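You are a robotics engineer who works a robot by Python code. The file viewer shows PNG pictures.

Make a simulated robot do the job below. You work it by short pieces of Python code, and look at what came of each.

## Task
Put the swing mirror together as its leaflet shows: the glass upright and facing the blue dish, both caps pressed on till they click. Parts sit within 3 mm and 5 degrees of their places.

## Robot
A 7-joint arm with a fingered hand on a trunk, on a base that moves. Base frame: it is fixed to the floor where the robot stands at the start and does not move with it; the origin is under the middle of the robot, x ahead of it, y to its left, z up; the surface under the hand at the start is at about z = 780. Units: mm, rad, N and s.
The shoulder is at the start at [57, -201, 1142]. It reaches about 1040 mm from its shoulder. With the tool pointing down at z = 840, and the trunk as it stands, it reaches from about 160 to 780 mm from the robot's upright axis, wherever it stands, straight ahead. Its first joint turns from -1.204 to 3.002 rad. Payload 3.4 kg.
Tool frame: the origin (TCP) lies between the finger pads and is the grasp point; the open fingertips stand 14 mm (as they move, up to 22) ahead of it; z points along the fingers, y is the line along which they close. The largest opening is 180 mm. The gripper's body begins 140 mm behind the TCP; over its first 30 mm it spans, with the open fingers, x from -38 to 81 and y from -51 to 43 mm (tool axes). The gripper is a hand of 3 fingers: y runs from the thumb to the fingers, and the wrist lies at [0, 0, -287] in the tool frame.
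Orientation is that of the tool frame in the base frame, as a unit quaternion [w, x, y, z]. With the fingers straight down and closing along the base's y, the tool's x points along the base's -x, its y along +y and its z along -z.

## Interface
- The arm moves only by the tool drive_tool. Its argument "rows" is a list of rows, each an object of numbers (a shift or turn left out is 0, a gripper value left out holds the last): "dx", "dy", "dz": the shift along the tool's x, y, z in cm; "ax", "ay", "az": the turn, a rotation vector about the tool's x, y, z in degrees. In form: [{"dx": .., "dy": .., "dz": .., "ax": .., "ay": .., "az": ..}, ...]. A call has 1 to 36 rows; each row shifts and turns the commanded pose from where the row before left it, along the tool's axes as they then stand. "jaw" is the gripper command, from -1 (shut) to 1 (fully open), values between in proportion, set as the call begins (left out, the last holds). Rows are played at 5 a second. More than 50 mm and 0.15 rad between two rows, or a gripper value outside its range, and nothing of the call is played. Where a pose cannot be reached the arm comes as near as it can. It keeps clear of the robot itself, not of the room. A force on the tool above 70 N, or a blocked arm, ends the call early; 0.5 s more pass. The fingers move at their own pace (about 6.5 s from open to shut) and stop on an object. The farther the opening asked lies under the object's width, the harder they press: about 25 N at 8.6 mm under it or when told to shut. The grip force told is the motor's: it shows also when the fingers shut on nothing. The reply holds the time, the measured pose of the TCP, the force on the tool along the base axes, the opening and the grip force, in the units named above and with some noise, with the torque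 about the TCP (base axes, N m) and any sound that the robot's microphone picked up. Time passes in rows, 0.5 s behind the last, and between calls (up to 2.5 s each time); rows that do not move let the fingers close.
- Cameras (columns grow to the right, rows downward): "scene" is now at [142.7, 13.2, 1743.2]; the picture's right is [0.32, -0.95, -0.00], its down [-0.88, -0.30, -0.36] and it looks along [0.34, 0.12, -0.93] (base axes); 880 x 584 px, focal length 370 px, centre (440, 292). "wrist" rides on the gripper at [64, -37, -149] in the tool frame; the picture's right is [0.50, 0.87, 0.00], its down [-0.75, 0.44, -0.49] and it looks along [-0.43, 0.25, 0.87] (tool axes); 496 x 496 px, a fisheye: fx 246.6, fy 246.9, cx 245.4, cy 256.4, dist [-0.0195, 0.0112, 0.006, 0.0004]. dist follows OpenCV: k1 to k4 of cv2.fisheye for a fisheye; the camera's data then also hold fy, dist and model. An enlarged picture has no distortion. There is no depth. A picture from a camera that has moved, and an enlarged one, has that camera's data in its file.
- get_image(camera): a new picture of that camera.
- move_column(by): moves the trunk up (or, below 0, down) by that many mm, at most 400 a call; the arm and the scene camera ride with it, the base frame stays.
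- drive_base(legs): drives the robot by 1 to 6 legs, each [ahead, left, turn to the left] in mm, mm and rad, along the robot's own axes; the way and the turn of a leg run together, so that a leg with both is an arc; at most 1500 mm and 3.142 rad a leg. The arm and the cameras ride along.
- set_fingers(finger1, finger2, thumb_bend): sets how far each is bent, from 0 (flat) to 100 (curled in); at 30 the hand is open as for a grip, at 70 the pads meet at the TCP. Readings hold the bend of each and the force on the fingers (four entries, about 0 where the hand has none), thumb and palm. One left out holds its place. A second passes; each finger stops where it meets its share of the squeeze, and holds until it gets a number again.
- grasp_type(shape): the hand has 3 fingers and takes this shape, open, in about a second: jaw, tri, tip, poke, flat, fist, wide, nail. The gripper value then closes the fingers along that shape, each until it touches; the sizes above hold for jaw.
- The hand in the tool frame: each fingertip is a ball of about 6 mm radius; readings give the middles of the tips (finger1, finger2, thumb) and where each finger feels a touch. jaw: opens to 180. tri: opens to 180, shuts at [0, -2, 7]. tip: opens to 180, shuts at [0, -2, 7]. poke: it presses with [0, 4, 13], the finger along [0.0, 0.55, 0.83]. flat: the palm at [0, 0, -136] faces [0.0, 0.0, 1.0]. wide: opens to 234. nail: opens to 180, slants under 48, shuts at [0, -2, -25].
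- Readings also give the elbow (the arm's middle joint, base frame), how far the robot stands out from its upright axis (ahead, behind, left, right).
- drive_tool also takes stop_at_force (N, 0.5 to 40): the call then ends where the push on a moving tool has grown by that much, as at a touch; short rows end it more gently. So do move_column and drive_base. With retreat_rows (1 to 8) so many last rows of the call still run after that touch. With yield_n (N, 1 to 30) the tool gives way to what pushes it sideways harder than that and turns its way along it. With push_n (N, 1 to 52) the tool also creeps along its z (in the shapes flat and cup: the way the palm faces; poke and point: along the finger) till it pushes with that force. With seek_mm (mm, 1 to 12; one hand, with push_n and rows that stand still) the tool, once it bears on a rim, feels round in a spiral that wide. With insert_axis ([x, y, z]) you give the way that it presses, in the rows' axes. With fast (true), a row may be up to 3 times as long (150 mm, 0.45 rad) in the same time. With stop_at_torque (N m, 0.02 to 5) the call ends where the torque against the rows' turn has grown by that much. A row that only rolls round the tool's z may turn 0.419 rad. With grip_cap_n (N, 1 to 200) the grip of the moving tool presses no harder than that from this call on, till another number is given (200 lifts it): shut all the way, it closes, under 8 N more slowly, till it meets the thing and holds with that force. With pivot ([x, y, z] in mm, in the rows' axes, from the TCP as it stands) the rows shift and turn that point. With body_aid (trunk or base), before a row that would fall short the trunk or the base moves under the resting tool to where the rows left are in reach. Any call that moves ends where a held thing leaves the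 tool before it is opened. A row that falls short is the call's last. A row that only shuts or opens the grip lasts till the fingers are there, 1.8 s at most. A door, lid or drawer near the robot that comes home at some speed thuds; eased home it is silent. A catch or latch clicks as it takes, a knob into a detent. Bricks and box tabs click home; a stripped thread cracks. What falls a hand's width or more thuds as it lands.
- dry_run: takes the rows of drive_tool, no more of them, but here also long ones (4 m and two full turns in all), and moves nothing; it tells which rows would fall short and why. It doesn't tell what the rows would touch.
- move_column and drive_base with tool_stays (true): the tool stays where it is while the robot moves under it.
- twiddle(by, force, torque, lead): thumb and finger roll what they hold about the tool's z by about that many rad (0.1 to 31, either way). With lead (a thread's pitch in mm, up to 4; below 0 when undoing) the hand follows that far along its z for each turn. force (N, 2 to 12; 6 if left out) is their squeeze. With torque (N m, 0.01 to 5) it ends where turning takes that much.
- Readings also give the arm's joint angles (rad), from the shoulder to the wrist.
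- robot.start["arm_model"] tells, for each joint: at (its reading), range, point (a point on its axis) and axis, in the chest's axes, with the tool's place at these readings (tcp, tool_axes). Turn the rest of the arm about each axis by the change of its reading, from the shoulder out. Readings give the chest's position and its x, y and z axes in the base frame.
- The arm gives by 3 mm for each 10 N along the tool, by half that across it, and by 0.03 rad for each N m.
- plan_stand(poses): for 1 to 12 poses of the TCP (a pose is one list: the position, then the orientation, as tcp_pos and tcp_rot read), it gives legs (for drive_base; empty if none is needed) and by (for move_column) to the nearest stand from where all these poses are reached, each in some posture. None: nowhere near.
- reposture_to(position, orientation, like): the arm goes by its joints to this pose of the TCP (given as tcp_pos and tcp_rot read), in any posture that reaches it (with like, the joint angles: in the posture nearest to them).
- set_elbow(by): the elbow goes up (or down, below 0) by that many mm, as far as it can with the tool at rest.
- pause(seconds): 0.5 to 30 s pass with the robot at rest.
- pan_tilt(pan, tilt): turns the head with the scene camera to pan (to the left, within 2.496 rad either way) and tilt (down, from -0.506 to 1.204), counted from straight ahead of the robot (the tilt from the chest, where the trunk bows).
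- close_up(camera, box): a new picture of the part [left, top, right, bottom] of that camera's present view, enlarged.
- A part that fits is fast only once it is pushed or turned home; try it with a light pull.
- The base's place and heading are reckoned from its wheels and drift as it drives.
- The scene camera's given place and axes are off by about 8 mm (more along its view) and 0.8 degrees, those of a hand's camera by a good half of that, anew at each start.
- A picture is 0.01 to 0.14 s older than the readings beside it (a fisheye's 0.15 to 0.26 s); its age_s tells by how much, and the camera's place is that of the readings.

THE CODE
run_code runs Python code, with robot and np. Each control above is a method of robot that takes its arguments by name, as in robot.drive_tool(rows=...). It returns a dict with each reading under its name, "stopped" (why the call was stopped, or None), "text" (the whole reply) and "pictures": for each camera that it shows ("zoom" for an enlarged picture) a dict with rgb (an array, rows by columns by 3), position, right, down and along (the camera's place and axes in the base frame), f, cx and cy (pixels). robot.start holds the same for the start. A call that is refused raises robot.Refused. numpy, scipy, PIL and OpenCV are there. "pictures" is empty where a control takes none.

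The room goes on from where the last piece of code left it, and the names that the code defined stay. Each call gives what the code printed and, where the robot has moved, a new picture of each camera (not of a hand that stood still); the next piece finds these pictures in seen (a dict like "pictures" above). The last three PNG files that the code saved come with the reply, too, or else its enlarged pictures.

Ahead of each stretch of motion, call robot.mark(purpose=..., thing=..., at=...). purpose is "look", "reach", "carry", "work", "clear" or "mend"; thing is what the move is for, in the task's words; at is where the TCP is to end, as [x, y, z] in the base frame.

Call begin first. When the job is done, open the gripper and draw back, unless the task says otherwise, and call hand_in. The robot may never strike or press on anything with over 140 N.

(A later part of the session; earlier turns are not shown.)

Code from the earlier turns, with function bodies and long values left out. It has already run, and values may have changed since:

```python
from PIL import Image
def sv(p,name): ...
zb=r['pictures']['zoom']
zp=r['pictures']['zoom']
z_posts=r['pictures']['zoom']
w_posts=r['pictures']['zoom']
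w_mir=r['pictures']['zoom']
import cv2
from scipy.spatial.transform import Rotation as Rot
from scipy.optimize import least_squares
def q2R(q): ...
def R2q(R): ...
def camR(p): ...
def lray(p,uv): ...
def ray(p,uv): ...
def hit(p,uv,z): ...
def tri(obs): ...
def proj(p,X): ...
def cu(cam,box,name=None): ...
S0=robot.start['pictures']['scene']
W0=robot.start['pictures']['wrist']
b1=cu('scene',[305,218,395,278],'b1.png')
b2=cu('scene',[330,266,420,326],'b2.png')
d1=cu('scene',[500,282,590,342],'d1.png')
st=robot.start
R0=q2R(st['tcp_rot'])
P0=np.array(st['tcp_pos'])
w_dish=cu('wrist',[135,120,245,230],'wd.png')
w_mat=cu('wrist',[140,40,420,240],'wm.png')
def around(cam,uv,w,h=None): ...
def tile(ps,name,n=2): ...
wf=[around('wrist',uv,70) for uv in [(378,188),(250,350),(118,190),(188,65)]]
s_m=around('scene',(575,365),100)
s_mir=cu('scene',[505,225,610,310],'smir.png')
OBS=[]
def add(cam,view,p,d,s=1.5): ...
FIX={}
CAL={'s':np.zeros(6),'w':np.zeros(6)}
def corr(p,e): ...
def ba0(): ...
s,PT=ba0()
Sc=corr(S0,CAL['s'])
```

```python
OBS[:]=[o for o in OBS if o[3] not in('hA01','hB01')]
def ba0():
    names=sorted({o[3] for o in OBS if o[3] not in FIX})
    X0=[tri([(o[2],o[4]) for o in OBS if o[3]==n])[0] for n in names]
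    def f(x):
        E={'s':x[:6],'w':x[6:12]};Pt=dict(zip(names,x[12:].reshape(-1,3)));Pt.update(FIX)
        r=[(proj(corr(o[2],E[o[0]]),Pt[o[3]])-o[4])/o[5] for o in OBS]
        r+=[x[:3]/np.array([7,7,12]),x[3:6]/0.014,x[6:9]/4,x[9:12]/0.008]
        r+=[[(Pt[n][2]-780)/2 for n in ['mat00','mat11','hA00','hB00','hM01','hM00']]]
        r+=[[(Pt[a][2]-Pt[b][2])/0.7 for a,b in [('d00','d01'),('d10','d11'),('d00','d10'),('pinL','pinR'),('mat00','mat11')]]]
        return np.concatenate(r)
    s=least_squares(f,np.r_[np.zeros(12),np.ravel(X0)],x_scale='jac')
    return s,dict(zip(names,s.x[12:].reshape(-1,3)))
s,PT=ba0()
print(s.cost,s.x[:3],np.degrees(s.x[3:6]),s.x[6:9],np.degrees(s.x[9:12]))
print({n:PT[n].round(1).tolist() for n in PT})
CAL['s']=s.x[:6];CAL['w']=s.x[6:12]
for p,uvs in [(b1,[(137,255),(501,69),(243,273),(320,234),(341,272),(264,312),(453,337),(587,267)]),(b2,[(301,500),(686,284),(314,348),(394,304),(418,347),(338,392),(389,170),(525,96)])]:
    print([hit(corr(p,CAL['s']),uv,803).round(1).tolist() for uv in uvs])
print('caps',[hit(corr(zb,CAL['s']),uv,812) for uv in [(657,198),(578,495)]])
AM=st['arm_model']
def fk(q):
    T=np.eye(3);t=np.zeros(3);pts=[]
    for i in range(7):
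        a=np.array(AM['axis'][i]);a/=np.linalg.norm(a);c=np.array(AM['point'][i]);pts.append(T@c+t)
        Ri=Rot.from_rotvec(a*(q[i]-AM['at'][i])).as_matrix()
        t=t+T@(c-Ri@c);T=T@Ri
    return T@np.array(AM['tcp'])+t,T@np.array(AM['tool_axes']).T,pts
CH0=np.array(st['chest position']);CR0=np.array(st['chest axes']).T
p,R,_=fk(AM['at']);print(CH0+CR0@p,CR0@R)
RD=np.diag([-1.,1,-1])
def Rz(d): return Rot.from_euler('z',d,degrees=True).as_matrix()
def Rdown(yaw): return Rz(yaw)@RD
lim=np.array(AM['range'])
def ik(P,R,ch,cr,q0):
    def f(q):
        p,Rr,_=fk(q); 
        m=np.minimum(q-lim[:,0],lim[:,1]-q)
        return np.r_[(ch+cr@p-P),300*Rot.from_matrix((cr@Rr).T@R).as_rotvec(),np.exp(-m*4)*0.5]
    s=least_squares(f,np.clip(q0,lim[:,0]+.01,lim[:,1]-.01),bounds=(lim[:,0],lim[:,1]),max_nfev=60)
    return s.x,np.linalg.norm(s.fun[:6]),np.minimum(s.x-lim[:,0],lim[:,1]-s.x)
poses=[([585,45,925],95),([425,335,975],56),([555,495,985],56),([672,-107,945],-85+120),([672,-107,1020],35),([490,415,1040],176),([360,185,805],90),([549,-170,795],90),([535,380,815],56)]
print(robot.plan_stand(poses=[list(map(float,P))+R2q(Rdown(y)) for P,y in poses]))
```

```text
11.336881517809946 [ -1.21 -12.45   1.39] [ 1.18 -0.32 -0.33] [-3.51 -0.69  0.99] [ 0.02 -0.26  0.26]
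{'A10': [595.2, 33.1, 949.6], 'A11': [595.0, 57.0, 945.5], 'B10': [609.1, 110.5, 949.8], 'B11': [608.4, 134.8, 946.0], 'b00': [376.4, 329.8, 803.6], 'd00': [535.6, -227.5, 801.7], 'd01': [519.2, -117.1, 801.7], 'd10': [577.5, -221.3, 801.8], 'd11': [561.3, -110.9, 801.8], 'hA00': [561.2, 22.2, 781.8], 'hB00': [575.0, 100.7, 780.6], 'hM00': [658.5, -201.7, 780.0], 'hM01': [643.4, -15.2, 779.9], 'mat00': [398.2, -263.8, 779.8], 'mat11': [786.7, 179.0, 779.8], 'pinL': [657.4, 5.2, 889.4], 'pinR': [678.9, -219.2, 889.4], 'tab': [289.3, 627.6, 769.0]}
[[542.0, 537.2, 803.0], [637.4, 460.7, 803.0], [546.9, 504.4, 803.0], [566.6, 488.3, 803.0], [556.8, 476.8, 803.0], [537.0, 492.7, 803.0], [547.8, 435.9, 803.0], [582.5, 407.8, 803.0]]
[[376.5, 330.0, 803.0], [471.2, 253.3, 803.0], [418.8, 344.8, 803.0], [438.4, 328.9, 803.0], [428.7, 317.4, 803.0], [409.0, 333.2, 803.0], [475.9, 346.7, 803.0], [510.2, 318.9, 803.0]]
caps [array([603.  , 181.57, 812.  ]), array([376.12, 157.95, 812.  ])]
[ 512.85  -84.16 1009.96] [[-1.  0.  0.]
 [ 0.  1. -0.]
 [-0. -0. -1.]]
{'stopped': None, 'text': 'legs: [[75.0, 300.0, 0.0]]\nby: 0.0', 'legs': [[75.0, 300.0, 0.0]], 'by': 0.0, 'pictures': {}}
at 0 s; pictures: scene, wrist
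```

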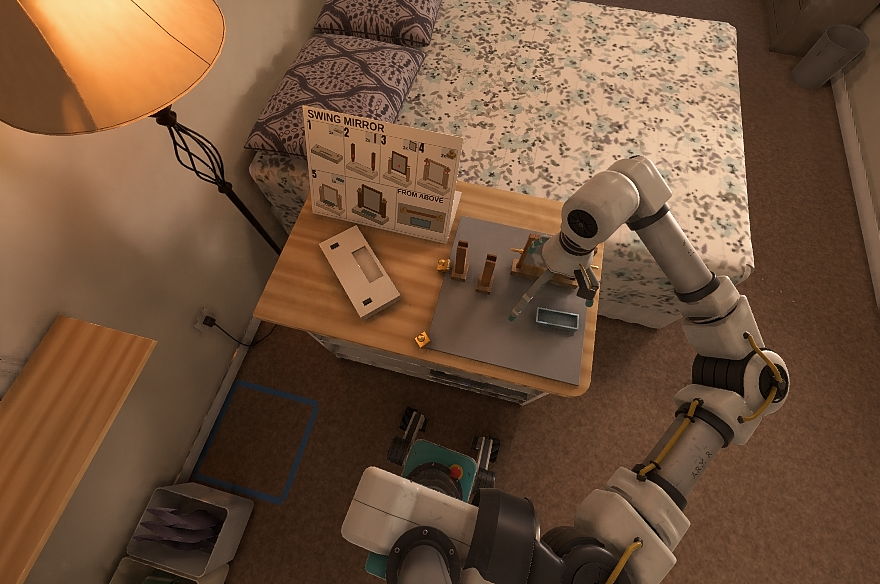

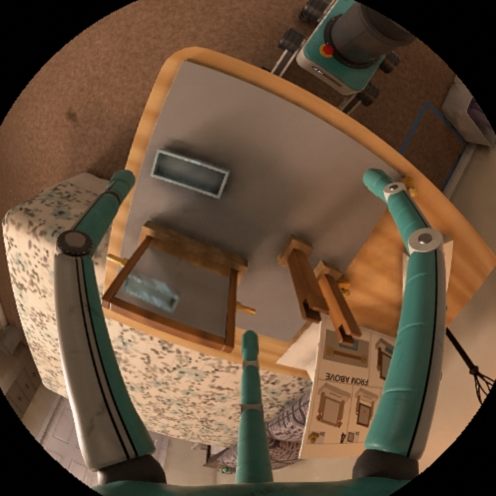

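```python
import time
poses=[([583,45,885],95),([424,331,920],51),([552,490,990],51),([668,-107,945],95.5),([668,-107,1040],95.5),([488,411,1040],231),([376,158,805],90),([548,-169,800],98),([529,377,815],51),([552,490,1030],141),([424,331,1030],81)]
t0=time.time()
for (bx,by,h) in [(0,300,0),(0,380,0),(20,330,0.09),(20,380,0.09)]:
  for dz in [60,140,220]:
    ch=np.array([bx,by,dz])+Rz(np.degrees(h))@CH0;cr=Rz(np.degrees(h))@CR0
    out=[]
    for P,y in poses:
        q0=np.array(AM['at']);q0[6]=2.2-np.radians(y)
        q,e,m=ik(np.array(P,float),Rdown(y),ch,cr,q0)
        out.append('%.0f/%.2f(j%d)e%.1f'%(e,m.min(),m.argmin()+1,q[3]))
    print(bx,by,h,dz,' '.join(out))
print(time.time()-t0)
Sc=corr(S0,CAL['s'])
fl=cu('scene',[280,320,540,493],'fl.png')
```

```text
0 300 0 60 0/0.39(j6)e1.5 0/0.51(j6)e1.9 0/0.34(j2)e1.1 0/0.38(j6)e1.0 0/0.28(j6)e1.0 0/0.54(j6)e1.5 0/0.33(j4)e2.2 0/0.64(j6)e1.4 0/0.59(j6)e1.4 0/0.32(j2)e1.1 0/0.55(j6)e1.8
0 300 0 140 0/0.49(j6)e1.5 0/0.56(j6)e1.9 0/0.34(j2)e1.1 0/0.42(j6)e1.0 0/0.33(j6)e1.0 0/0.51(j6)e1.5 0/0.42(j4)e2.1 0/0.73(j6)e1.3 0/0.62(j2)e1.4 0/0.34(j2)e1.1 0/0.54(j6)e1.9
0 300 0 220 0/0.59(j6)e1.4 0/0.55(j6)e1.8 0/0.34(j2)e1.1 0/0.56(j6)e1.0 0/0.42(j6)e1.0 0/0.48(j6)e1.5 0/0.56(j4)e2.0 0/0.86(j6)e1.1 0/0.59(j2)e1.2 0/0.34(j2)e1.1 0/0.57(j6)e1.9
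0 380 0 60 0/0.46(j6)e1.5 0/0.48(j6)e2.0 0/0.50(j6)e1.3 0/0.38(j6)e0.8 0/0.30(j6)e0.8 0/0.47(j6)e1.6 0/0.32(j4)e2.2 0/0.63(j6)e1.2 0/0.60(j6)e1.6 0/0.45(j6)e1.3 0/0.48(j6)e2.0
0 380 0 140 0/0.51(j6)e1.5 0/0.41(j6)e2.0 0/0.49(j6)e1.3 0/0.48(j6)e0.8 0/0.35(j6)e0.8 0/0.47(j6)e1.7 0/0.41(j4)e2.1 0/0.76(j6)e1.1 0/0.67(j6)e1.5 0/0.48(j6)e1.3 0/0.43(j6)e2.0
0 380 0 220 0/0.62(j6)e1.4 0/0.54(j6)e1.9 0/0.55(j2)e1.3 0/0.57(j6)e0.8 0/0.44(j6)e0.8 0/0.53(j6)e1.7 0/0.55(j4)e2.0 0/0.89(j6)e0.9 0/0.71(j6)e1.4 0/0.54(j6)e1.3 0/0.49(j6)e2.0
20 330 0.09 60 0/0.42(j6)e1.7 0/0.47(j4)e2.0 0/0.50(j6)e1.3 0/0.38(j6)e1.1 0/0.27(j6)e1.1 0/0.48(j6)e1.7 0/0.21(j4)e2.3 0/0.69(j6)e1.4 0/0.57(j6)e1.6 0/0.51(j6)e1.3 0/0.51(j4)e2.0
20 330 0.09 140 0/0.54(j6)e1.6 0/0.49(j4)e2.0 0/0.49(j6)e1.3 0/0.47(j6)e1.1 0/0.34(j6)e1.1 0/0.52(j6)e1.7 0/0.31(j4)e2.2 0/0.84(j6)e1.3 0/0.64(j6)e1.6 0/0.49(j6)e1.3 0/0.47(j4)e2.0
20 330 0.09 220 0/0.65(j6)e1.5 0/0.52(j6)e2.0 0/0.55(j6)e1.3 0/0.60(j6)e1.1 0/0.45(j6)e1.1 0/0.51(j6)e1.7 0/0.45(j4)e2.1 0/0.97(j6)e1.2 0/0.70(j6)e1.4 0/0.54(j6)e1.3 0/0.45(j6)e2.0
20 380 0.09 60 0/0.49(j6)e1.6 0/0.40(j4)e2.1 0/0.43(j6)e1.4 0/0.36(j6)e1.0 0/0.26(j6)e1.0 0/0.45(j6)e1.8 0/0.21(j4)e2.3 0/0.69(j6)e1.3 0/0.49(j6)e1.7 0/0.47(j6)e1.4 0/0.44(j4)e2.1
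20 380 0.09 140 0/0.55(j6)e1.6 0/0.42(j4)e2.1 0/0.48(j6)e1.5 0/0.51(j6)e1.0 0/0.35(j6)e1.0 0/0.51(j6)e1.8 0/0.31(j4)e2.2 0/0.85(j6)e1.2 0/0.67(j6)e1.6 0/0.51(j6)e1.5 0/0.40(j4)e2.1
20 380 0.09 220 0/0.69(j6)e1.5 0/0.48(j4)e2.0 0/0.53(j6)e1.4 0/0.60(j6)e1.0 0/0.50(j6)e1.0 0/0.56(j6)e1.8 0/0.46(j4)e2.1 0/0.98(j6)e1.1 0/0.72(j6)e1.5 0/0.47(j6)e1.5 0/0.40(j4)e2.1
16.725663900375366
at 0 s; pictures: fl.png
```

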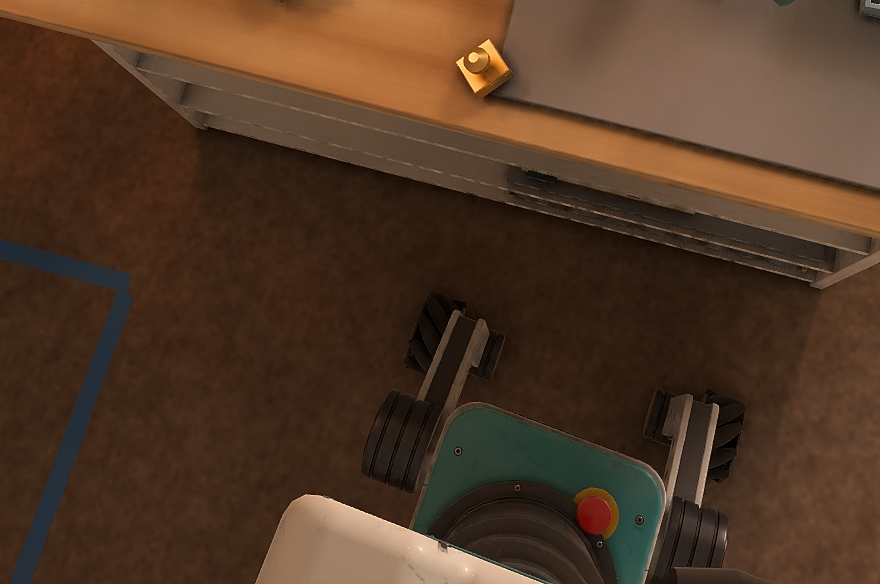

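```python
bn=cu('scene',[100,440,320,584],'bn.png')
bw=around('wrist',(466,112),70); sv(bw,'bw.png')
print('dresser',[hit(corr(fl,CAL['s']),uv,0) for uv in [(203,129),(817,288)]],'wheel',hit(corr(fl,CAL['s']),(432,293),60),hit(corr(fl,CAL['s']),(405,362),60))
print('tape',hit(corr(fl,CAL['s']),(133,278),0),hit(Sc,(284,503),0))
for z in [0,200,300,400,500]: print(z,hit(Sc,(252,500),z),hit(Sc,(232,566),z))
```

```text
dresser [array([345.78, 606.1 ,   0.  ]), array([ 422.86, -264.72,    0.  ])] wheel [242.74 213.45  60.  ] [153.01 215.34  60.  ]
tape [130.31 608.66   0.  ] [-280.61  565.71    0.  ]
0 [-315.29  696.93    0.  ] [-541.71  654.25    0.  ]
200 [-261.57  619.21  200.  ] [-462.06  581.42  200.  ]
300 [-234.71  580.35  300.  ] [-422.24  545.    300.  ]
400 [-207.85  541.49  400.  ] [-382.42  508.58  400.  ]
500 [-180.99  502.63  500.  ] [-342.59  472.16  500.  ]
at 0 s; pictures: bn.png, bw.png
```

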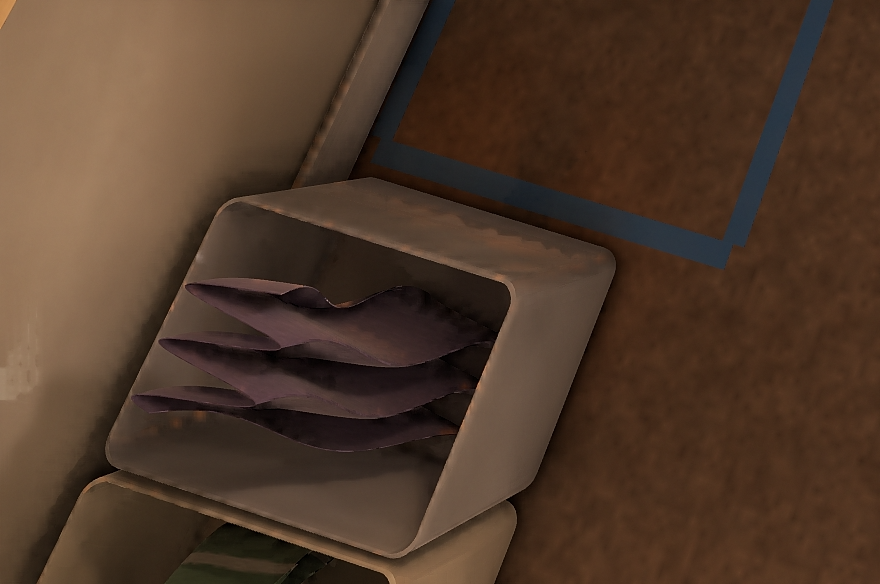

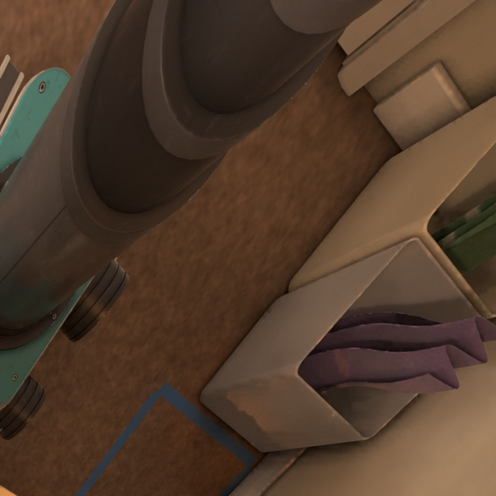

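```python
Wc=corr(W0,CAL['w'])
print('lamp knot',tri([(Sc,(226,188)),(Wc,(473,370))]))
o,d=ray(Sc,(163,115));X=tri([(Sc,(226,188)),(Wc,(473,370))])[0]
print('pole top',o+d*np.linalg.norm((X-o)[:2])/np.linalg.norm(d[:2]))
rim=[(2,122),(60,134),(120,126),(170,104),(205,76),(224,35),(216,3)]
def f(x): return [np.linalg.norm(hit(Sc,uv,x[0])[:2]-X[:2])-x[1] for uv in rim]
s=least_squares(f,[1300,200]);print(s.x,s.fun)
# leaflet lean
a,b=hit(Sc,(313,214),778),hit(Sc,(446,243),778);e=(a-b)/np.linalg.norm(a-b)
for uv,c in [((303,104),a),((464,137),b)]:
    o,d=ray(Sc,uv);print(c,o+d*((c-o)@e)/(d@e))
for z in [950,980,1010,1040]: print(z,hit(Sc,(303,104),z),hit(Sc,(464,137),z),np.linalg.norm(hit(Sc,(303,104),z)-hit(Sc,(464,137),z)),np.linalg.norm(a-b))
```

```text
lamp knot (array([579.99, 813.06, 899.17]), [0.48549504536997645, 0.4854950453702157])
pole top [ 578.26  813.98 1149.7 ]
[1298.96  210.53] [ 0.45 -3.42 -0.38  0.94  2.39 -0.76  0.78]
[642.93 616.31 778.  ] [ 805.06  630.82 1043.9 ]
[680.87 192.43 778.  ] [ 867.76  209.16 1009.33]
950 [892.12 712.7  950.  ] [925.23 224.53 950.  ] 489.29472508961805 425.5724979206442
980 [864.31 686.54 980.  ] [896.17 216.76 980.  ] 470.8630509645248 425.5724979206442
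1010 [ 836.49  660.38 1010.  ] [ 867.11  208.99 1010.  ] 452.4313768394315 425.5724979206442
1040 [ 808.68  634.22 1040.  ] [ 838.05  201.22 1040.  ] 433.9997027143383 425.5724979206442
at 0 s; pictures: none, as the robot has not moved
```

```python
LOG=[]
def rep(r,full=False):
    global last
    last=r;LOG.append({k:v for k,v in r.items() if k!='pictures'})
    if full: print(r['text']);return
    R=q2R(r['tcp_rot']);e=Rot.from_matrix(R@RD.T).as_euler('ZYX',degrees=True)
    print('t',r['time_s'],'stop',r['stopped'],'P',r['tcp_pos'],'ypr',e,'F',r['wrist_force'],'T',r['ft_torque'],'gap',r['finger_gap'],'gf',r['gripper_force'])
    print('   q',r['joint angles'],'chest',r['chest position'],'tips',r['fingertips'],'ff',r['finger forces'],'bend',r['bend'])
    known=('time_s','tcp_pos','tcp_rot','wrist_force','ft_torque','finger_gap','gripper_force','shape','bend','finger forces','fingertips','joint angles','elbow','trunk travel','robot x','stands out','chest','head pan')
    for l in r['text'].split('\n'):
        if not l.startswith(known): print('   >',l)
robot.mark(purpose='reach',thing='first post',at=[517,243,1008])
rep(robot.move_column(by=120,tool_stays=True),True)
rep(robot.drive_base(legs=[[0,330,0]]),True)
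```

```text
time_s: 2.5
tcp_pos: [517.1, -87.4, 1007.5]
tcp_rot: [-0.001, 0.001, 1.0, 0.001]
wrist_force: [1.0, -0.5, 0.4]
ft_torque: [0.03, -0.01, -0.02]
finger_gap: 180.1
gripper_force: 0.1
shape: jaw
bend: [30.0, 30.0, 30.0]
finger forces: [0.0, 0.0, 0.0, 0.0, 0.0, 0.0]
fingertips: [[81.9, 47.8, 7.1], [-83.0, 47.8, 6.2], [-0.2, -96.3, 7.4]]
joint angles: [1.421, 0.604, -1.234, 1.653, -1.702, 1.817, 2.58]
elbow: [359.3, -392.1, 1215.3]
trunk travel left (down, up): [-370.0, 172.0]
robot x, y, heading: [-0.4, 2.4, -0.001]
stands out: [626.0, 255.0, 236.0, 480.0]
chest position: [11.0, -4.1, 1263.5]
chest axes: [[0.9996, 0.0001, -0.0294], [0.0, 1.0, 0.0036], [0.0294, -0.0036, 0.9996]]
head pan, tilt: [0.33, 1.201]
time_s: 4.8
tcp_pos: [515.7, 239.9, 1007.3]
tcp_rot: [-0.001, -0.001, 1.0, 0.002]
wrist_force: [0.0, 0.1, 0.7]
ft_torque: [0.01, 0.01, 0.01]
finger_gap: 180.1
gripper_force: 0.1
shape: jaw
bend: [30.0, 30.0, 30.0]
finger forces: [0.0, 0.0, 0.0, 0.0, 0.0, 0.0]
fingertips: [[81.9, 47.8, 7.1], [-83.0, 47.8, 6.2], [-0.2, -96.3, 7.4]]
joint angles: [1.419, 0.611, -1.232, 1.656, -1.7, 1.815, 2.576]
elbow: [359.4, -66.0, 1214.9]
trunk travel left (down, up): [-370.0, 173.0]
robot x, y, heading: [0.0, 331.1, 0.003]
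stands out: [626.0, 260.0, 251.0, 483.0]
chest position: [9.9, 324.6, 1263.0]
chest axes: [[0.9996, 0.0012, -0.0297], [-0.0011, 1.0, 0.0041], [0.0297, -0.0041, 0.9996]]
head pan, tilt: [0.33, 1.199]
at 5 s; pictures: scene, wrist
```

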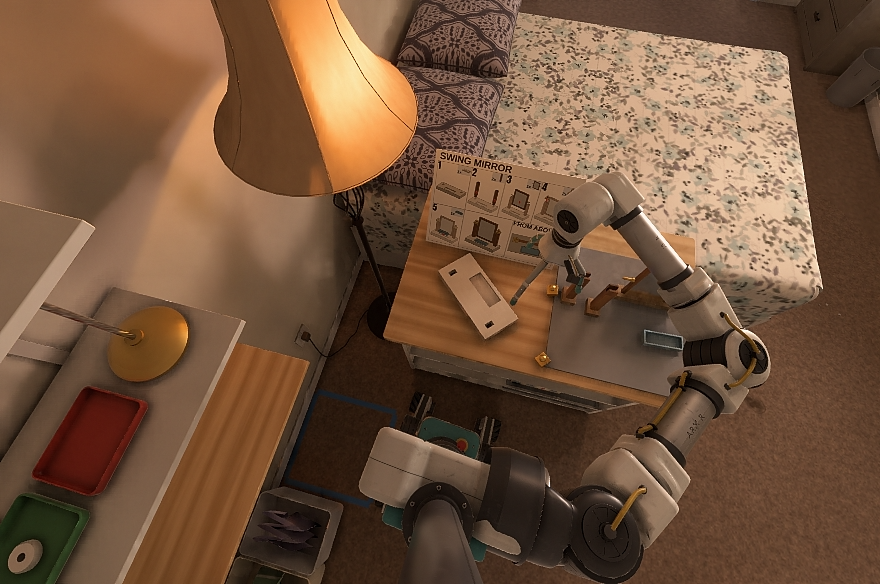

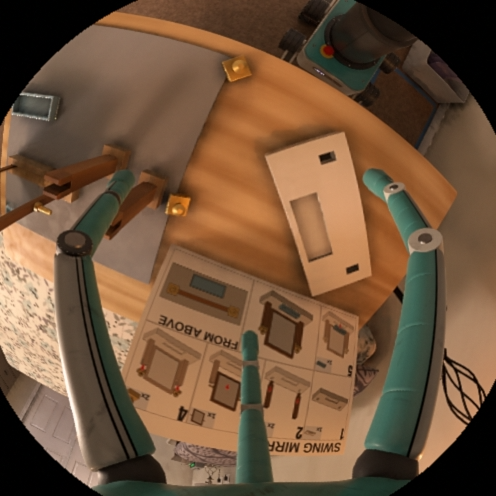

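```python
S1,W1=seen['scene'],seen['wrist'];r1=last
w1a=cu('wrist',[258,122,368,215]);w1b=cu('wrist',[282,200,385,303])
w1c=around('wrist',(236,69),50);w1d=around('wrist',(178,206),50)
tile([w1a,w1b,w1c,w1d],'a.png')
s1b=cu('scene',[415,248,555,343],'b.png')
s1p=cu('scene',[535,250,655,330],'c.png')
w1e=cu('wrist',[35,135,135,215]);w1f=cu('wrist',[95,160,180,245]);w1g=around('wrist',(45,110),60);w1h=around('wrist',(35,195),70)
s1d=cu('scene',[615,310,705,370]);s1c=cu('scene',[500,330,590,390]);s1t=around('scene',(390,335),90)
w1t=around('wrist',(445,192),50);w1m=around('wrist',(165,265),60)
```

```text
at 5 s; pictures: a.png, b.png, c.png
```

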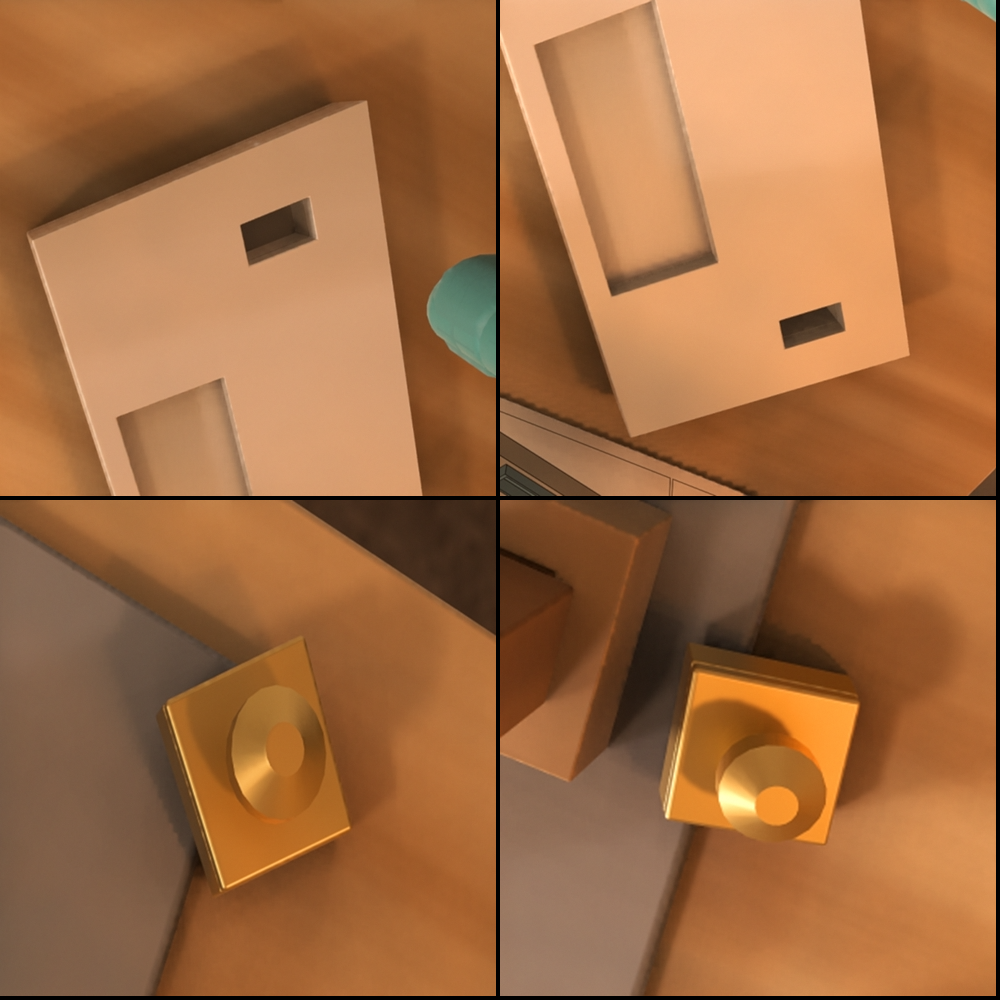

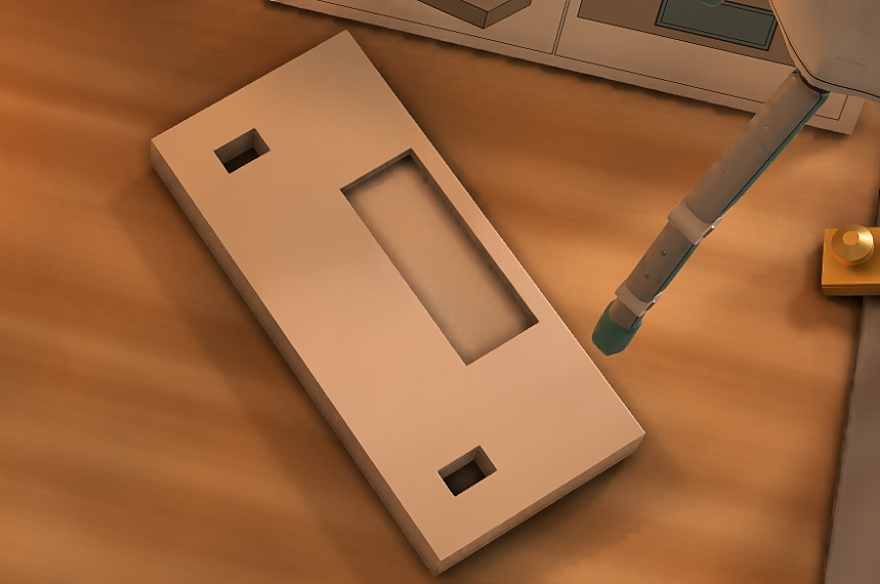

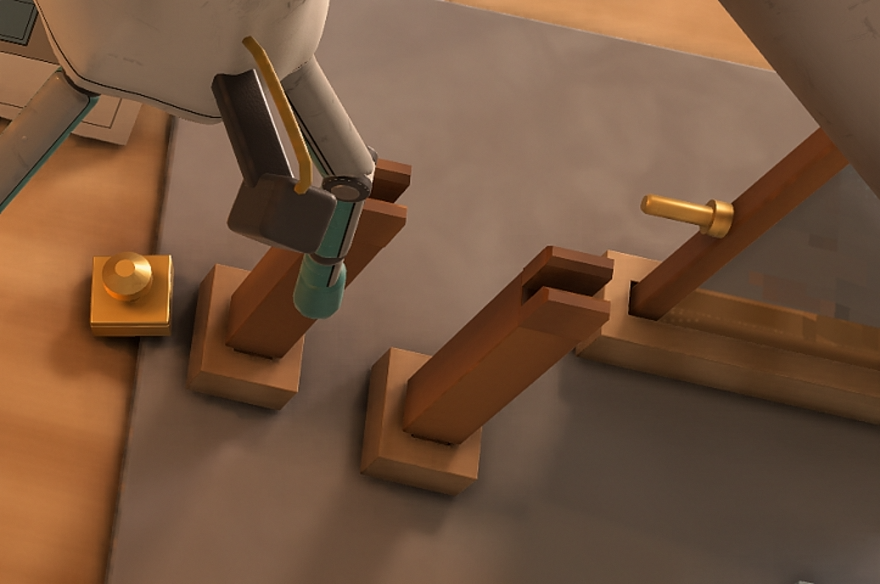

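```python
tile([w1e,w1f,w1g,w1h],'a.png');tile([w1t,w1m],'b.png');tile([s1d,s1t],'c.png',1)
```

```text
at 5 s; pictures: a.png, b.png, c.png
```

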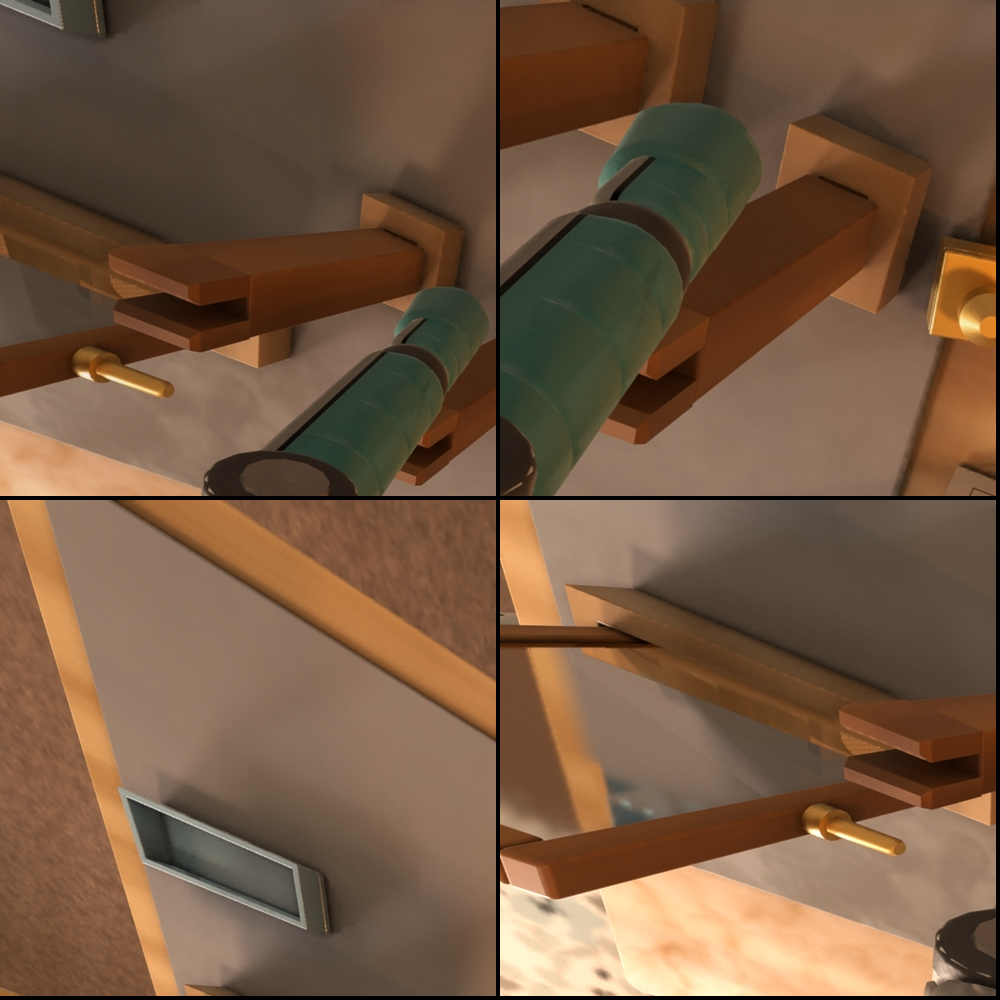

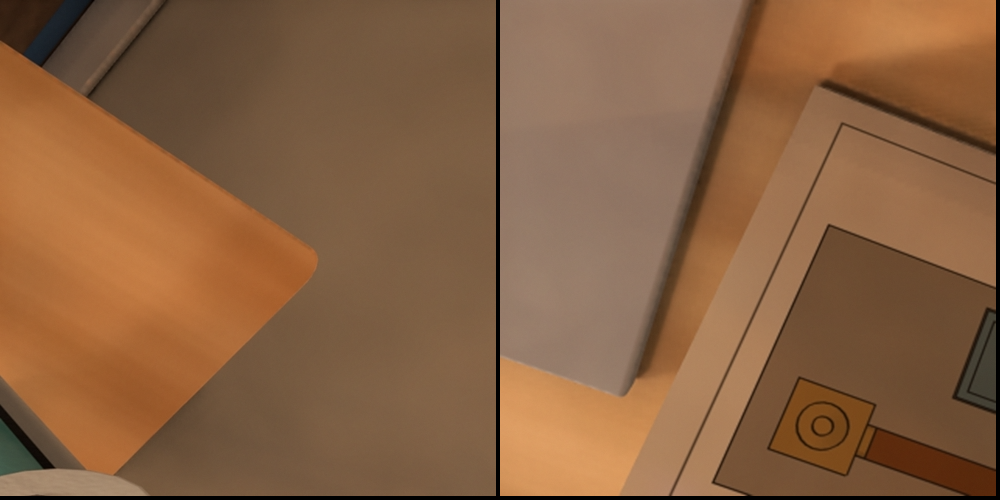

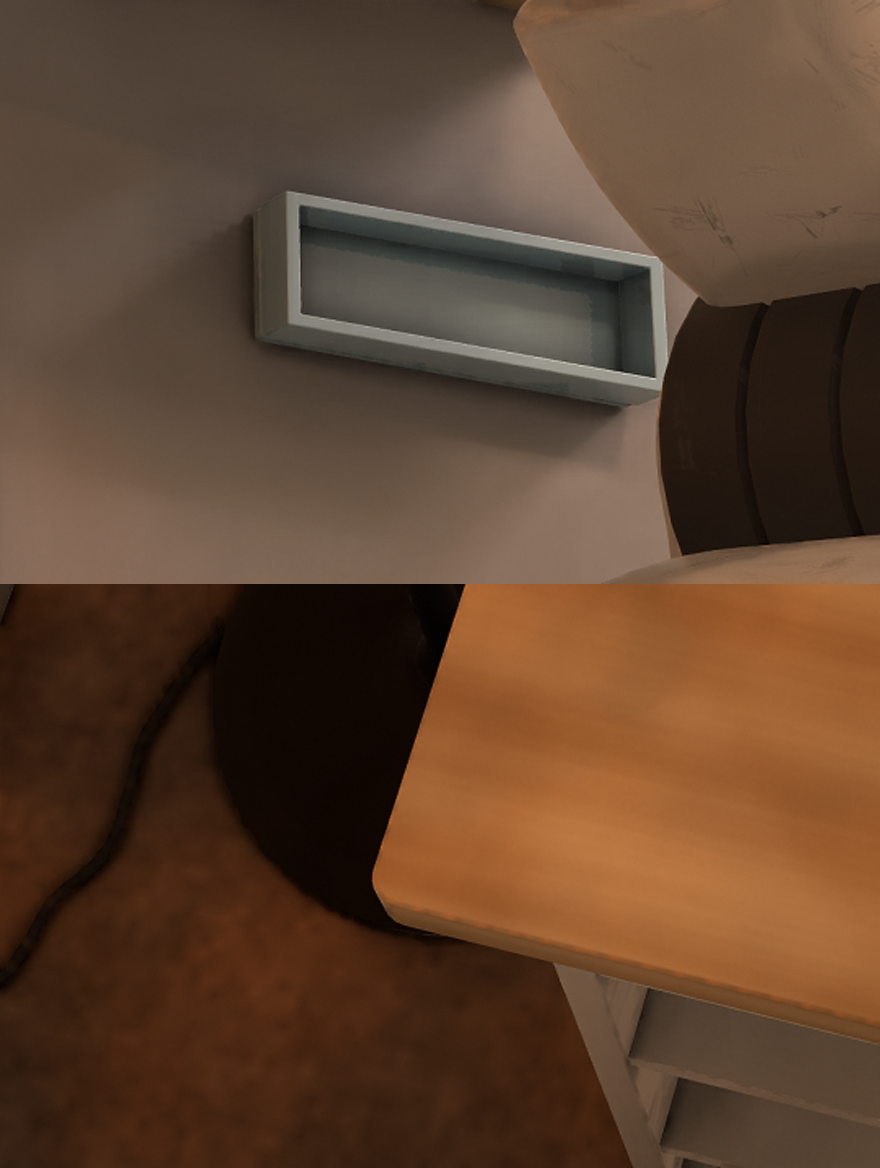

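```python
PAR={};PRI={}
def par(n,v,sig=None):
    PAR[n]=np.atleast_1d(np.array(v,float))
    if sig is not None: PRI[n]=(PAR[n].copy(),np.atleast_1d(np.array(sig,float)))
par('s',np.zeros(6),[7,7,12,.014,.014,.014]);par('w',np.zeros(6),[4,4,6,.008,.008,.008]);par('stand0',[0,0,0],[6,6,.01])
PAR['s']=CAL['s'].copy();PAR['w']=CAL['w'].copy()
par('base',[487.8,410.8,803,-38.8]);par('bsh',[132.5,-36,86,102.2,12.7,7.5,31,75.4,57.2])
par('A',[583,45,800,4.5]);par('B',[597,122,800,4.5]);par('psh',[12,12,120,148],[5,5,30,30])
par('dish',[548,-169,802,8.4]);par('dsh',[21.2,55.8])
par('c1',[376,158,793,40,0,0],[99,99,99,99,10,10]);par('c2',[603,181,793,15,0,0],[99,99,99,99,10,10]);par('csh',[16,16,20])
def pose(v):
    if len(v)==4: 
        c,s_=np.cos(np.radians(v[3])),np.sin(np.radians(v[3]));return v[:3],np.array([[c,-s_,0],[s_,c,0],[0,0,1]])
    return v[:3],Rot.from_euler('zyx',v[3:6],degrees=True).as_matrix()
def local(P,kind,i=0,j=0):
    b=P['bsh'];p=P['psh']
    if kind=='out': return [b[2] if i>0 else b[1],j*b[0],0]
    if kind=='hN': return [i*b[4],-b[3]+j*b[5],0]
    if kind=='hF': return [i*b[4],b[3]+j*b[5],0]
    if kind=='rec': return [b[7] if i>0 else b[6],j*b[8],0]
    if kind=='sh': return [i*p[0],j*p[1],0]
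    if kind=='sl': return [i*p[0],j*p[1],p[2]]
    if kind=='rim': return [i*P['dsh'][0],j*P['dsh'][1],0]
    if kind=='ct': return [i*P['csh'][0],j*P['csh'][1],0]
    if kind=='knob': return [0,0,P['csh'][2]]
    return XK[kind](P,i,j)
XK={}
def point(P,n):
    if isinstance(n,str): return P[n]
    t,R=pose(P[n[0]]);return t+R@np.array(local(P,*n[1:]))
OB=[];VIEW={}
def view(k,r):
    VIEW[k]=(np.array(r['tcp_pos']),q2R(r['tcp_rot']),np.array(r['fingertips']))
def add(cam,v,p,d,s=1.5,off=(0,0)):
    key='%s%s'%(cam,v)
    if key not in PAR: par(key,np.zeros(6),[.3,.3,.3,.001,.001,.001])
    q={k:p[k] for k in p if k!='rgb'};q['R']=camR(p)
    for n,uv in d.items():
        uv=(uv[0]-off[0],uv[1]-off[1]);OB.append((cam,v,q,n,np.array(uv,float),s))
def campose(P,cam,v,p):
    R=p['R'] if 'R' in p else camR(p);e=P[cam]+P.get('%s%s'%(cam,v),0)
    return np.array(p['position'])+R@e[:3],R@cv2.Rodrigues(e[3:].copy())[0]
def st0(P,t,R):
    a=P['stand0'];c,s_=np.cos(a[2]),np.sin(a[2]);M=np.array([[c,-s_,0],[s_,c,0],[0,0,1]]);return M@t+[a[0],a[1],0],M@R
def C(p,cam,v=None):
    t,R=campose(PAR,cam,v,p)
    if v==0: t,R=st0(PAR,t,R)
    q=dict(p);q.pop('R',None);q['position']=t;q['right'],q['down'],q['along']=R.T;return q
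EXTRA=[]
def resid(P,obs):
    cache={};r=[]
    for cam,v,p,n,uv,s in obs:
        if (cam,v) not in cache:
            t,R=campose(P,cam,v,p);cache[cam,v]=((t,R),st0(P,t,R) if v==0 else (t,R))
        if n[0]=='tip': X=VIEW[v][0]+VIEW[v][1]@VIEW[v][2][n[1]];t,R=cache[cam,v][0]
        else: X=point(P,n);t,R=cache[cam,v][1]
        c=R.T@(X-t);r.append([(p['cx']+p['f']*c[0]/c[2]-uv[0])/s,(p['cy']+p['f']*c[1]/c[2]-uv[1])/s])
    return np.array(r)
def solve(keys=None,show=True,obs=None):
    keys=keys or list(PAR);obs=obs or OB;idx=np.cumsum([0]+[len(PAR[k]) for k in keys])
    def un(x):
        P=dict(PAR);P.update({k:x[idx[i]:idx[i+1]] for i,k in enumerate(keys)});return P
    def f(x):
        P=un(x)
        return np.concatenate([resid(P,obs).ravel()]+[(P[k]-PRI[k][0])/PRI[k][1] for k in keys if k in PRI]+[np.atleast_1d(e(P)) for e in EXTRA])
    s=least_squares(f,np.concatenate([PAR[k] for k in keys]),x_scale='jac',loss='soft_l1',f_scale=2,max_nfev=25)
    PAR.update({k:v.copy() for k,v in un(s.x).items()});sd=np.sqrt(np.diag(np.linalg.pinv(s.jac.T@s.jac)))
    r=resid(PAR,obs);print('cost',round(s.cost,1),'n',r.size,'bad',[(o[0],o[1],o[3],(e*o[5]).round(1).tolist()) for o,e in zip(obs,r) if np.abs(e).max()>2.2])
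    for i,k in enumerate(keys):
        if (show is True and not(k[0] in 'sw' and k[1:].isdigit())) or (isinstance(show,list) and k in show):
            m=np.array([1,1,1,57.3,57.3,57.3]) if k in('s','w') else 1
            print(k,PAR[k]*m,'+-',sd[idx[i]:idx[i+1]]*m)
view(0,st);view(1,r1)
def D(o,k,l): return {(o,k,i,j):uv for (i,j),uv in l.items()}
add('w',0,wf[0],{('tip',0):(170,238)},8);add('w',0,wf[1],{('tip',1):(245,141)},8);add('w',0,wf[2],{('tip',2):(335,218)},10)
add('s',0,d1,{('tip',0):(115,360)},10);add('s',0,s_mir,{('tip',1):(258,180),('tip',2):(660,545)},8)
add('s',1,s1b,{('tip',0):(608,341)},7);add('s',1,s1p,{('tip',2):(318,302)},7)
add('s',0,d1,D('dish','rim',{(1,1):(368,245),(1,-1):(773,317),(-1,-1):(765,462),(-1,1):(353,389)}))
add('w',0,w_dish,D('dish','rim',{(-1,-1):(137,162),(-1,1):(427,279),(1,1):(393,380),(1,-1):(117,276)}))
add('s',1,s1d,D('dish','rim',{(1,1):(286,191),(1,-1):(663,257),(-1,1):(288,324)}))
add('w',1,w1g,D('dish','rim',{(-1,-1):(120,787),(-1,1):(299,864),(1,1):(305,929),(1,-1):(140,861)}),off=(0,500))
add('s',0,b1,{**D('base','out',{(-1,1):(137,255),(1,1):(501,69)}),**D('base','hF',{(-1,1):(243,273),(1,1):(320,234),(1,-1):(341,272),(-1,-1):(264,312)}),**D('base','rec',{(-1,1):(453,337),(1,1):(587,267)})})
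add('s',0,b2,{**D('base','out',{(-1,-1):(301,500),(1,-1):(686,284)}),**D('base','hN',{(-1,1):(314,348),(1,1):(394,304),(1,-1):(418,347),(-1,-1):(338,392)}),**D('base','rec',{(-1,-1):(389,170),(1,-1):(525,96)})})
add('s',1,s1b,{**D('base','out',{(-1,1):(151,140),(1,1):(347,30),(-1,-1):(439,561),(1,-1):(645,433)}),**D('base','hF',{(-1,1):(214,151),(1,1):(255,128),(1,-1):(270,150),(-1,-1):(228,174)}),**D('base','hN',{(-1,1):(437,471),(1,1):(480,445),(1,-1):(497,470),(-1,-1):(454,497)}),**D('base','rec',{(-1,1):(340,190),(1,1):(412,148),(-1,-1):(466,366),(1,-1):(539,322)})})
add('w',1,w1a,{**D('base','out',{(1,-1):(33,238),(-1,-1):(367,101)}),**D('base','hN',{(1,-1):(240,225),(-1,-1):(311,197),(-1,1):(318,238),(1,1):(249,266)}),**D('base','rec',{(1,-1):(116,417),(-1,-1):(225,378)})})
add('w',1,w1b,{**D('base','out',{(1,1):(633,437),(-1,1):(909,355)}),**D('base','hF',{(1,-1):(779,321),(-1,-1):(841,302),(-1,1):(846,330),(1,1):(785,349)}),**D('base','rec',{(1,-1):(534,45),(1,1):(612,296),(-1,1):(718,262)})},off=(500,0))
add('w',0,w_mat,D('base','out',{(-1,-1):(317,365)}),1.0)
par('mat11',PT['mat11']);par('mat00',PT['mat00']);par('pinL',PT['pinL']);par('pinR',PT['pinR']);par('hA00',PT['hA00']);par('hB00',PT['hB00']);par('hM00',PT['hM00'])
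add('s',0,s_m,{'mat00':(475,472)});add('w',0,wf[3],{'mat00':(253,262)})
add('s',0,zp,{'mat11':(216,23)});add('w',0,w_posts,{'mat11':(97,417)});add('w',1,w1m,{'mat11':(124,397)},3)
add('s',0,s_mir,{'pinL':(120,168),'pinR':(718,295),'hM00':(563,441)},3);add('w',0,w_mir,{'pinL':(460,300),'pinR':(97,176),'hM00':(210,91)},2)
add('s',1,s1p,{'pinL':(645,205),'hA00':(454,495),'hB00':(279,410)},2);add('w',1,w1e,{'pinL':(168,391)});add('w',1,w1h,{'pinL':(399,349)})
add('s',0,z_posts,{'hA00':(604,526),'hB00':(393,421)},2);add('w',0,w_posts,{'hA00':(101,68),'hB00':(199,148)},2)
add('s',0,z_posts,{**D('A','sh',{(-1,1):(524,443),(-1,-1):(594,458)}),**D('B','sh',{(-1,1):(315,337),(-1,-1):(385,351)}),**D('A','sl',{(-1,1):(561,286),(-1,-1):(643,304)}),**D('B','sl',{(-1,1):(325,170),(-1,-1):(406,187)})},2)
add('w',0,w_posts,{**D('A','sh',{(-1,-1):(108,113),(1,-1):(85,146),(-1,1):(141,127)}),**D('A','sl',{(-1,-1):(160,253),(1,-1):(126,297)}),**D('B','sl',{(-1,-1):(289,348),(1,-1):(256,386)}),**D('B','sh',{(-1,-1):(210,194)})},2)
add('s',1,s1p,{**D('A','sh',{(-1,1):(402,430),(-1,-1):(457,445),(1,1):(408,380)}),**D('B','sh',{(-1,1):(225,345),(-1,-1):(280,359),(1,1):(232,296)}),**D('A','sl',{(-1,1):(519,326)})},2)
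add('w',1,w1e,{**D('A','sh',{(-1,1):(424,250)}),**D('A','sl',{(-1,1):(250,277),(1,1):(251,337),(-1,-1):(172,244)})},2)
add('w',1,w1f,{**D('B','sh',{(-1,1):(878,205),(-1,-1):(812,174),(1,1):(866,268)}),**D('B','sl',{(-1,1):(709,317),(1,1):(697,399)}),**D('A','sh',{(-1,1):(648,39)})},2,off=(500,0))
add('w',1,w1c,{('c1','knob'):(285,749),**D('c1','ct',{(-1,-1):(168,703),(-1,1):(304,638),(1,1):(350,828),(1,-1):(224,889)})},2,off=(0,500))
add('w',1,w1d,{('c2','knob'):(777,806),**D('c2','ct',{(-1,-1):(694,667),(-1,1):(859,700),(1,1):(827,845),(1,-1):(667,817)})},2,off=(500,500))
add('s',0,z_posts,{('c2','knob'):(193,241),**D('c2','ct',{(-1,1):(166,311),(-1,-1):(253,311),(1,-1):(267,229)})},2)
add('s',1,s1p,{('c2','knob'):(125,268),**D('c2','ct',{(-1,1):(91,323),(-1,-1):(168,323),(1,-1):(170,256),(1,1):(93,257)})},2)
add('s',0,zb,{('c1','knob'):(577,495)},1.5)
EXTRA[:]=[lambda P:(P['mat00'][2]-P['mat11'][2])/.5,lambda P:(P['pinL'][2]-P['pinR'][2])/.5]
PAR['c1'][3]=55
t0=time.time();solve();print(time.time()-t0)
for k,p in [(0,W0),(1,W1)]: print(VIEW[k][1].T@(p['position']-VIEW[k][0]),Rot.from_matrix(VIEW[k][1].T@camR(p)).as_rotvec(degrees=True),PAR['w%d'%k])
```

```text
cost 53.9 n 292 bad [('s', 1, ('tip', 2), [-16.0, -3.8]), ('w', 0, ('A', 'sh', -1, 1), [4.6, 2.0])]
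s [ -0.12 -14.54  14.17   1.09  -0.02  -0.14] +- [2.86 2.78 4.91 0.16 0.14 0.26]
w [-2.24  0.06  1.24  0.21 -0.38  0.4 ] +- [0.94 0.82 1.2  0.13 0.18 0.24]
stand0 [-0.69 -3.25  0.  ] +- [1.66 2.53 0.  ]
base [486.81 396.52 811.25 -38.98] +- [1.24 1.37 2.5  0.27]
bsh [129.71 -35.72  83.55  99.9   12.49   7.37  30.27  73.86  55.8 ] +- [0.85 0.34 0.61 0.65 0.14 0.13 0.32 0.55 0.39]
A [581.02  37.63 811.28   4.57] +- [1.73 1.62 2.81 0.86]
B [594.76 114.28 810.46   5.63] +- [1.62 1.22 2.83 0.82]
psh [ 11.31  11.68 115.62 148.  ] +- [ 0.2   0.19  1.1  30.  ]
dish [ 545.04 -171.28  809.41    8.21] +- [2.34 3.02 2.89 0.31]
dsh [20.75 54.76] +- [0.21 0.44]
c1 [376.85 144.82 797.83  50.48  -0.36 -15.37] +- [1.22 1.3  3.33 0.55 1.12 1.06]
c2 [600.14 165.37 799.57  10.1   -3.83 -19.81] +- [1.66 1.07 3.11 0.57 1.24 1.07]
csh [15.56 15.7  22.33] +- [0.18 0.18 1.25]
mat11 [780.02 169.3  786.93] +- [2.98 1.68 3.14]
mat00 [ 397.64 -263.88  786.97] +- [2.56 3.88 3.14]
pinL [654.21  -0.14 893.36] +- [2.3  1.98 2.41]
pinR [ 674.15 -220.95  893.37] +- [3.29 3.46 2.46]
hA00 [557.9   16.45 789.99] +- [1.94 1.83 3.47]
hB00 [571.48  92.85 789.32] +- [1.77 1.42 3.27]
hM00 [ 648.86 -201.84  795.32] +- [26.51 11.32 49.8 ]
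3.496690273284912
[  64.52  -36.63 -147.44] [-26.69 -15.44  58.43] [-0.21  0.01 -0.21 -0.   -0.    0.  ]
[  63.98  -37.98 -149.23] [-26.71 -15.42  58.66] [ 0.2  -0.01  0.21  0.    0.    0.  ]
at 5 s; pictures: none, as the robot has not moved
```

```python
from scipy.spatial.transform import Slerp
from scipy.ndimage import gaussian_filter1d
def cur(): return np.array(last['tcp_pos'],float),q2R(last['tcp_rot'])
def mkrows(seq,P,R):
    rows=[]
    for p,r in seq:
        d=R.T@(p-P)/10;a=Rot.from_matrix(R.T@r).as_rotvec(degrees=True)
        rows.append(dict(zip(['dx','dy','dz','ax','ay','az'],map(float,np.r_[d,a]))));P,R=p,r
    return rows
def plan(wps,v=36,w=0.125,blend=12,start=None,nmin=2):
    P,R=start or cur();Ps=[P];Rs=[R]
    for p,r in wps: Ps.append(np.array(p,float));Rs.append(Rs[-1] if r is None else (Rdown(r) if np.isscalar(r) else r))
    L=[max(np.linalg.norm(Ps[i+1]-Ps[i])/v,Rot.from_matrix(Rs[i].T@Rs[i+1]).magnitude()/w,1e-3) for i in range(len(wps))]
    S=np.r_[0,np.cumsum(L)];u=np.linspace(0,S[-1],600)
    Q=Slerp(S,Rot.from_matrix(Rs))(np.clip(u,0,S[-1])).as_quat()
    for i in range(1,len(Q)):
        if Q[i]@Q[i-1]<0:Q[i]*=-1
    A=np.c_[np.array([np.interp(u,S,np.array(Ps)[:,k]) for k in range(3)]).T,Q]
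    if len(wps)>1 and blend:
        B=np.r_[2*A[0]-A[:0:-1],A,2*A[-1]-A[-2::-1]];A=gaussian_filter1d(B,blend/v/S[-1]*600,axis=0)[599:1199]
    n=nmin
    while True:
        pr=np.minimum(1,np.minimum(np.arange(1,n+1),np.arange(n,0,-1))/3.0)
        if pr.sum()>=S[-1]:break
        n+=1
    uu=np.cumsum(pr)/pr.sum()*S[-1];A=np.array([np.interp(uu,u,A[:,k]) for k in range(7)]).T
    return mkrows([(a[:3],Rot.from_quat(a[3:]).as_matrix()) for a in A],P,R)
def jaw(gap): return float(gap/90-1)
def go(wps,hold=1,pl={},**kw):
    rows=plan(wps,**pl)+[{'dz':0}]*hold
    d=robot.dry_run(rows=rows);print(len(rows),'rows; dry:',d['text'].replace('\n',' | ')[:300])
    if 'short' in d['text'] and 'no row' not in d['text'].lower() and not kw.pop('force',False): print('NOT RUN');return
    rep(robot.drive_tool(rows=rows,**kw))
PRI['w0']=(np.zeros(6),np.array([1,1,1,.002,.002,.002]))
print('base foot',tri([(C(s1b,'s',1),(435,577)),(C(b2,'s',0),(324,533))]))
print('mirror top',tri([(C(w_mir,'w',0),(408,400)),(C(w1h,'w',1),(53,398))]))
rows=plan([([598,114,990],95)]);print(len(rows),robot.dry_run(rows=rows))
```

```text
base foot (array([377.87, 317.81, 781.37]), [0.2755291373056768, 0.27552913730564665])
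mirror top (array([660.46, -29.15, 975.4 ]), [0.9825680152654317, 0.9825680152653776])
16 {'stopped': None, 'text': 'every row is in reach\nfingertips at the last pose, as now bent (base frame): [[556.0, 31.0, 985.0], [541.0, 196.0, 985.0], [692.0, 126.0, 985.0]]', 'every row is in reach': '', 'fingertips at the last pose, as now bent (base frame)': [[556.0, 31.0, 985.0], [541.0, 196.0, 985.0], [692.0, 126.0, 985.0]], 'pictures': {}}
at 5 s; pictures: scene, wrist
```

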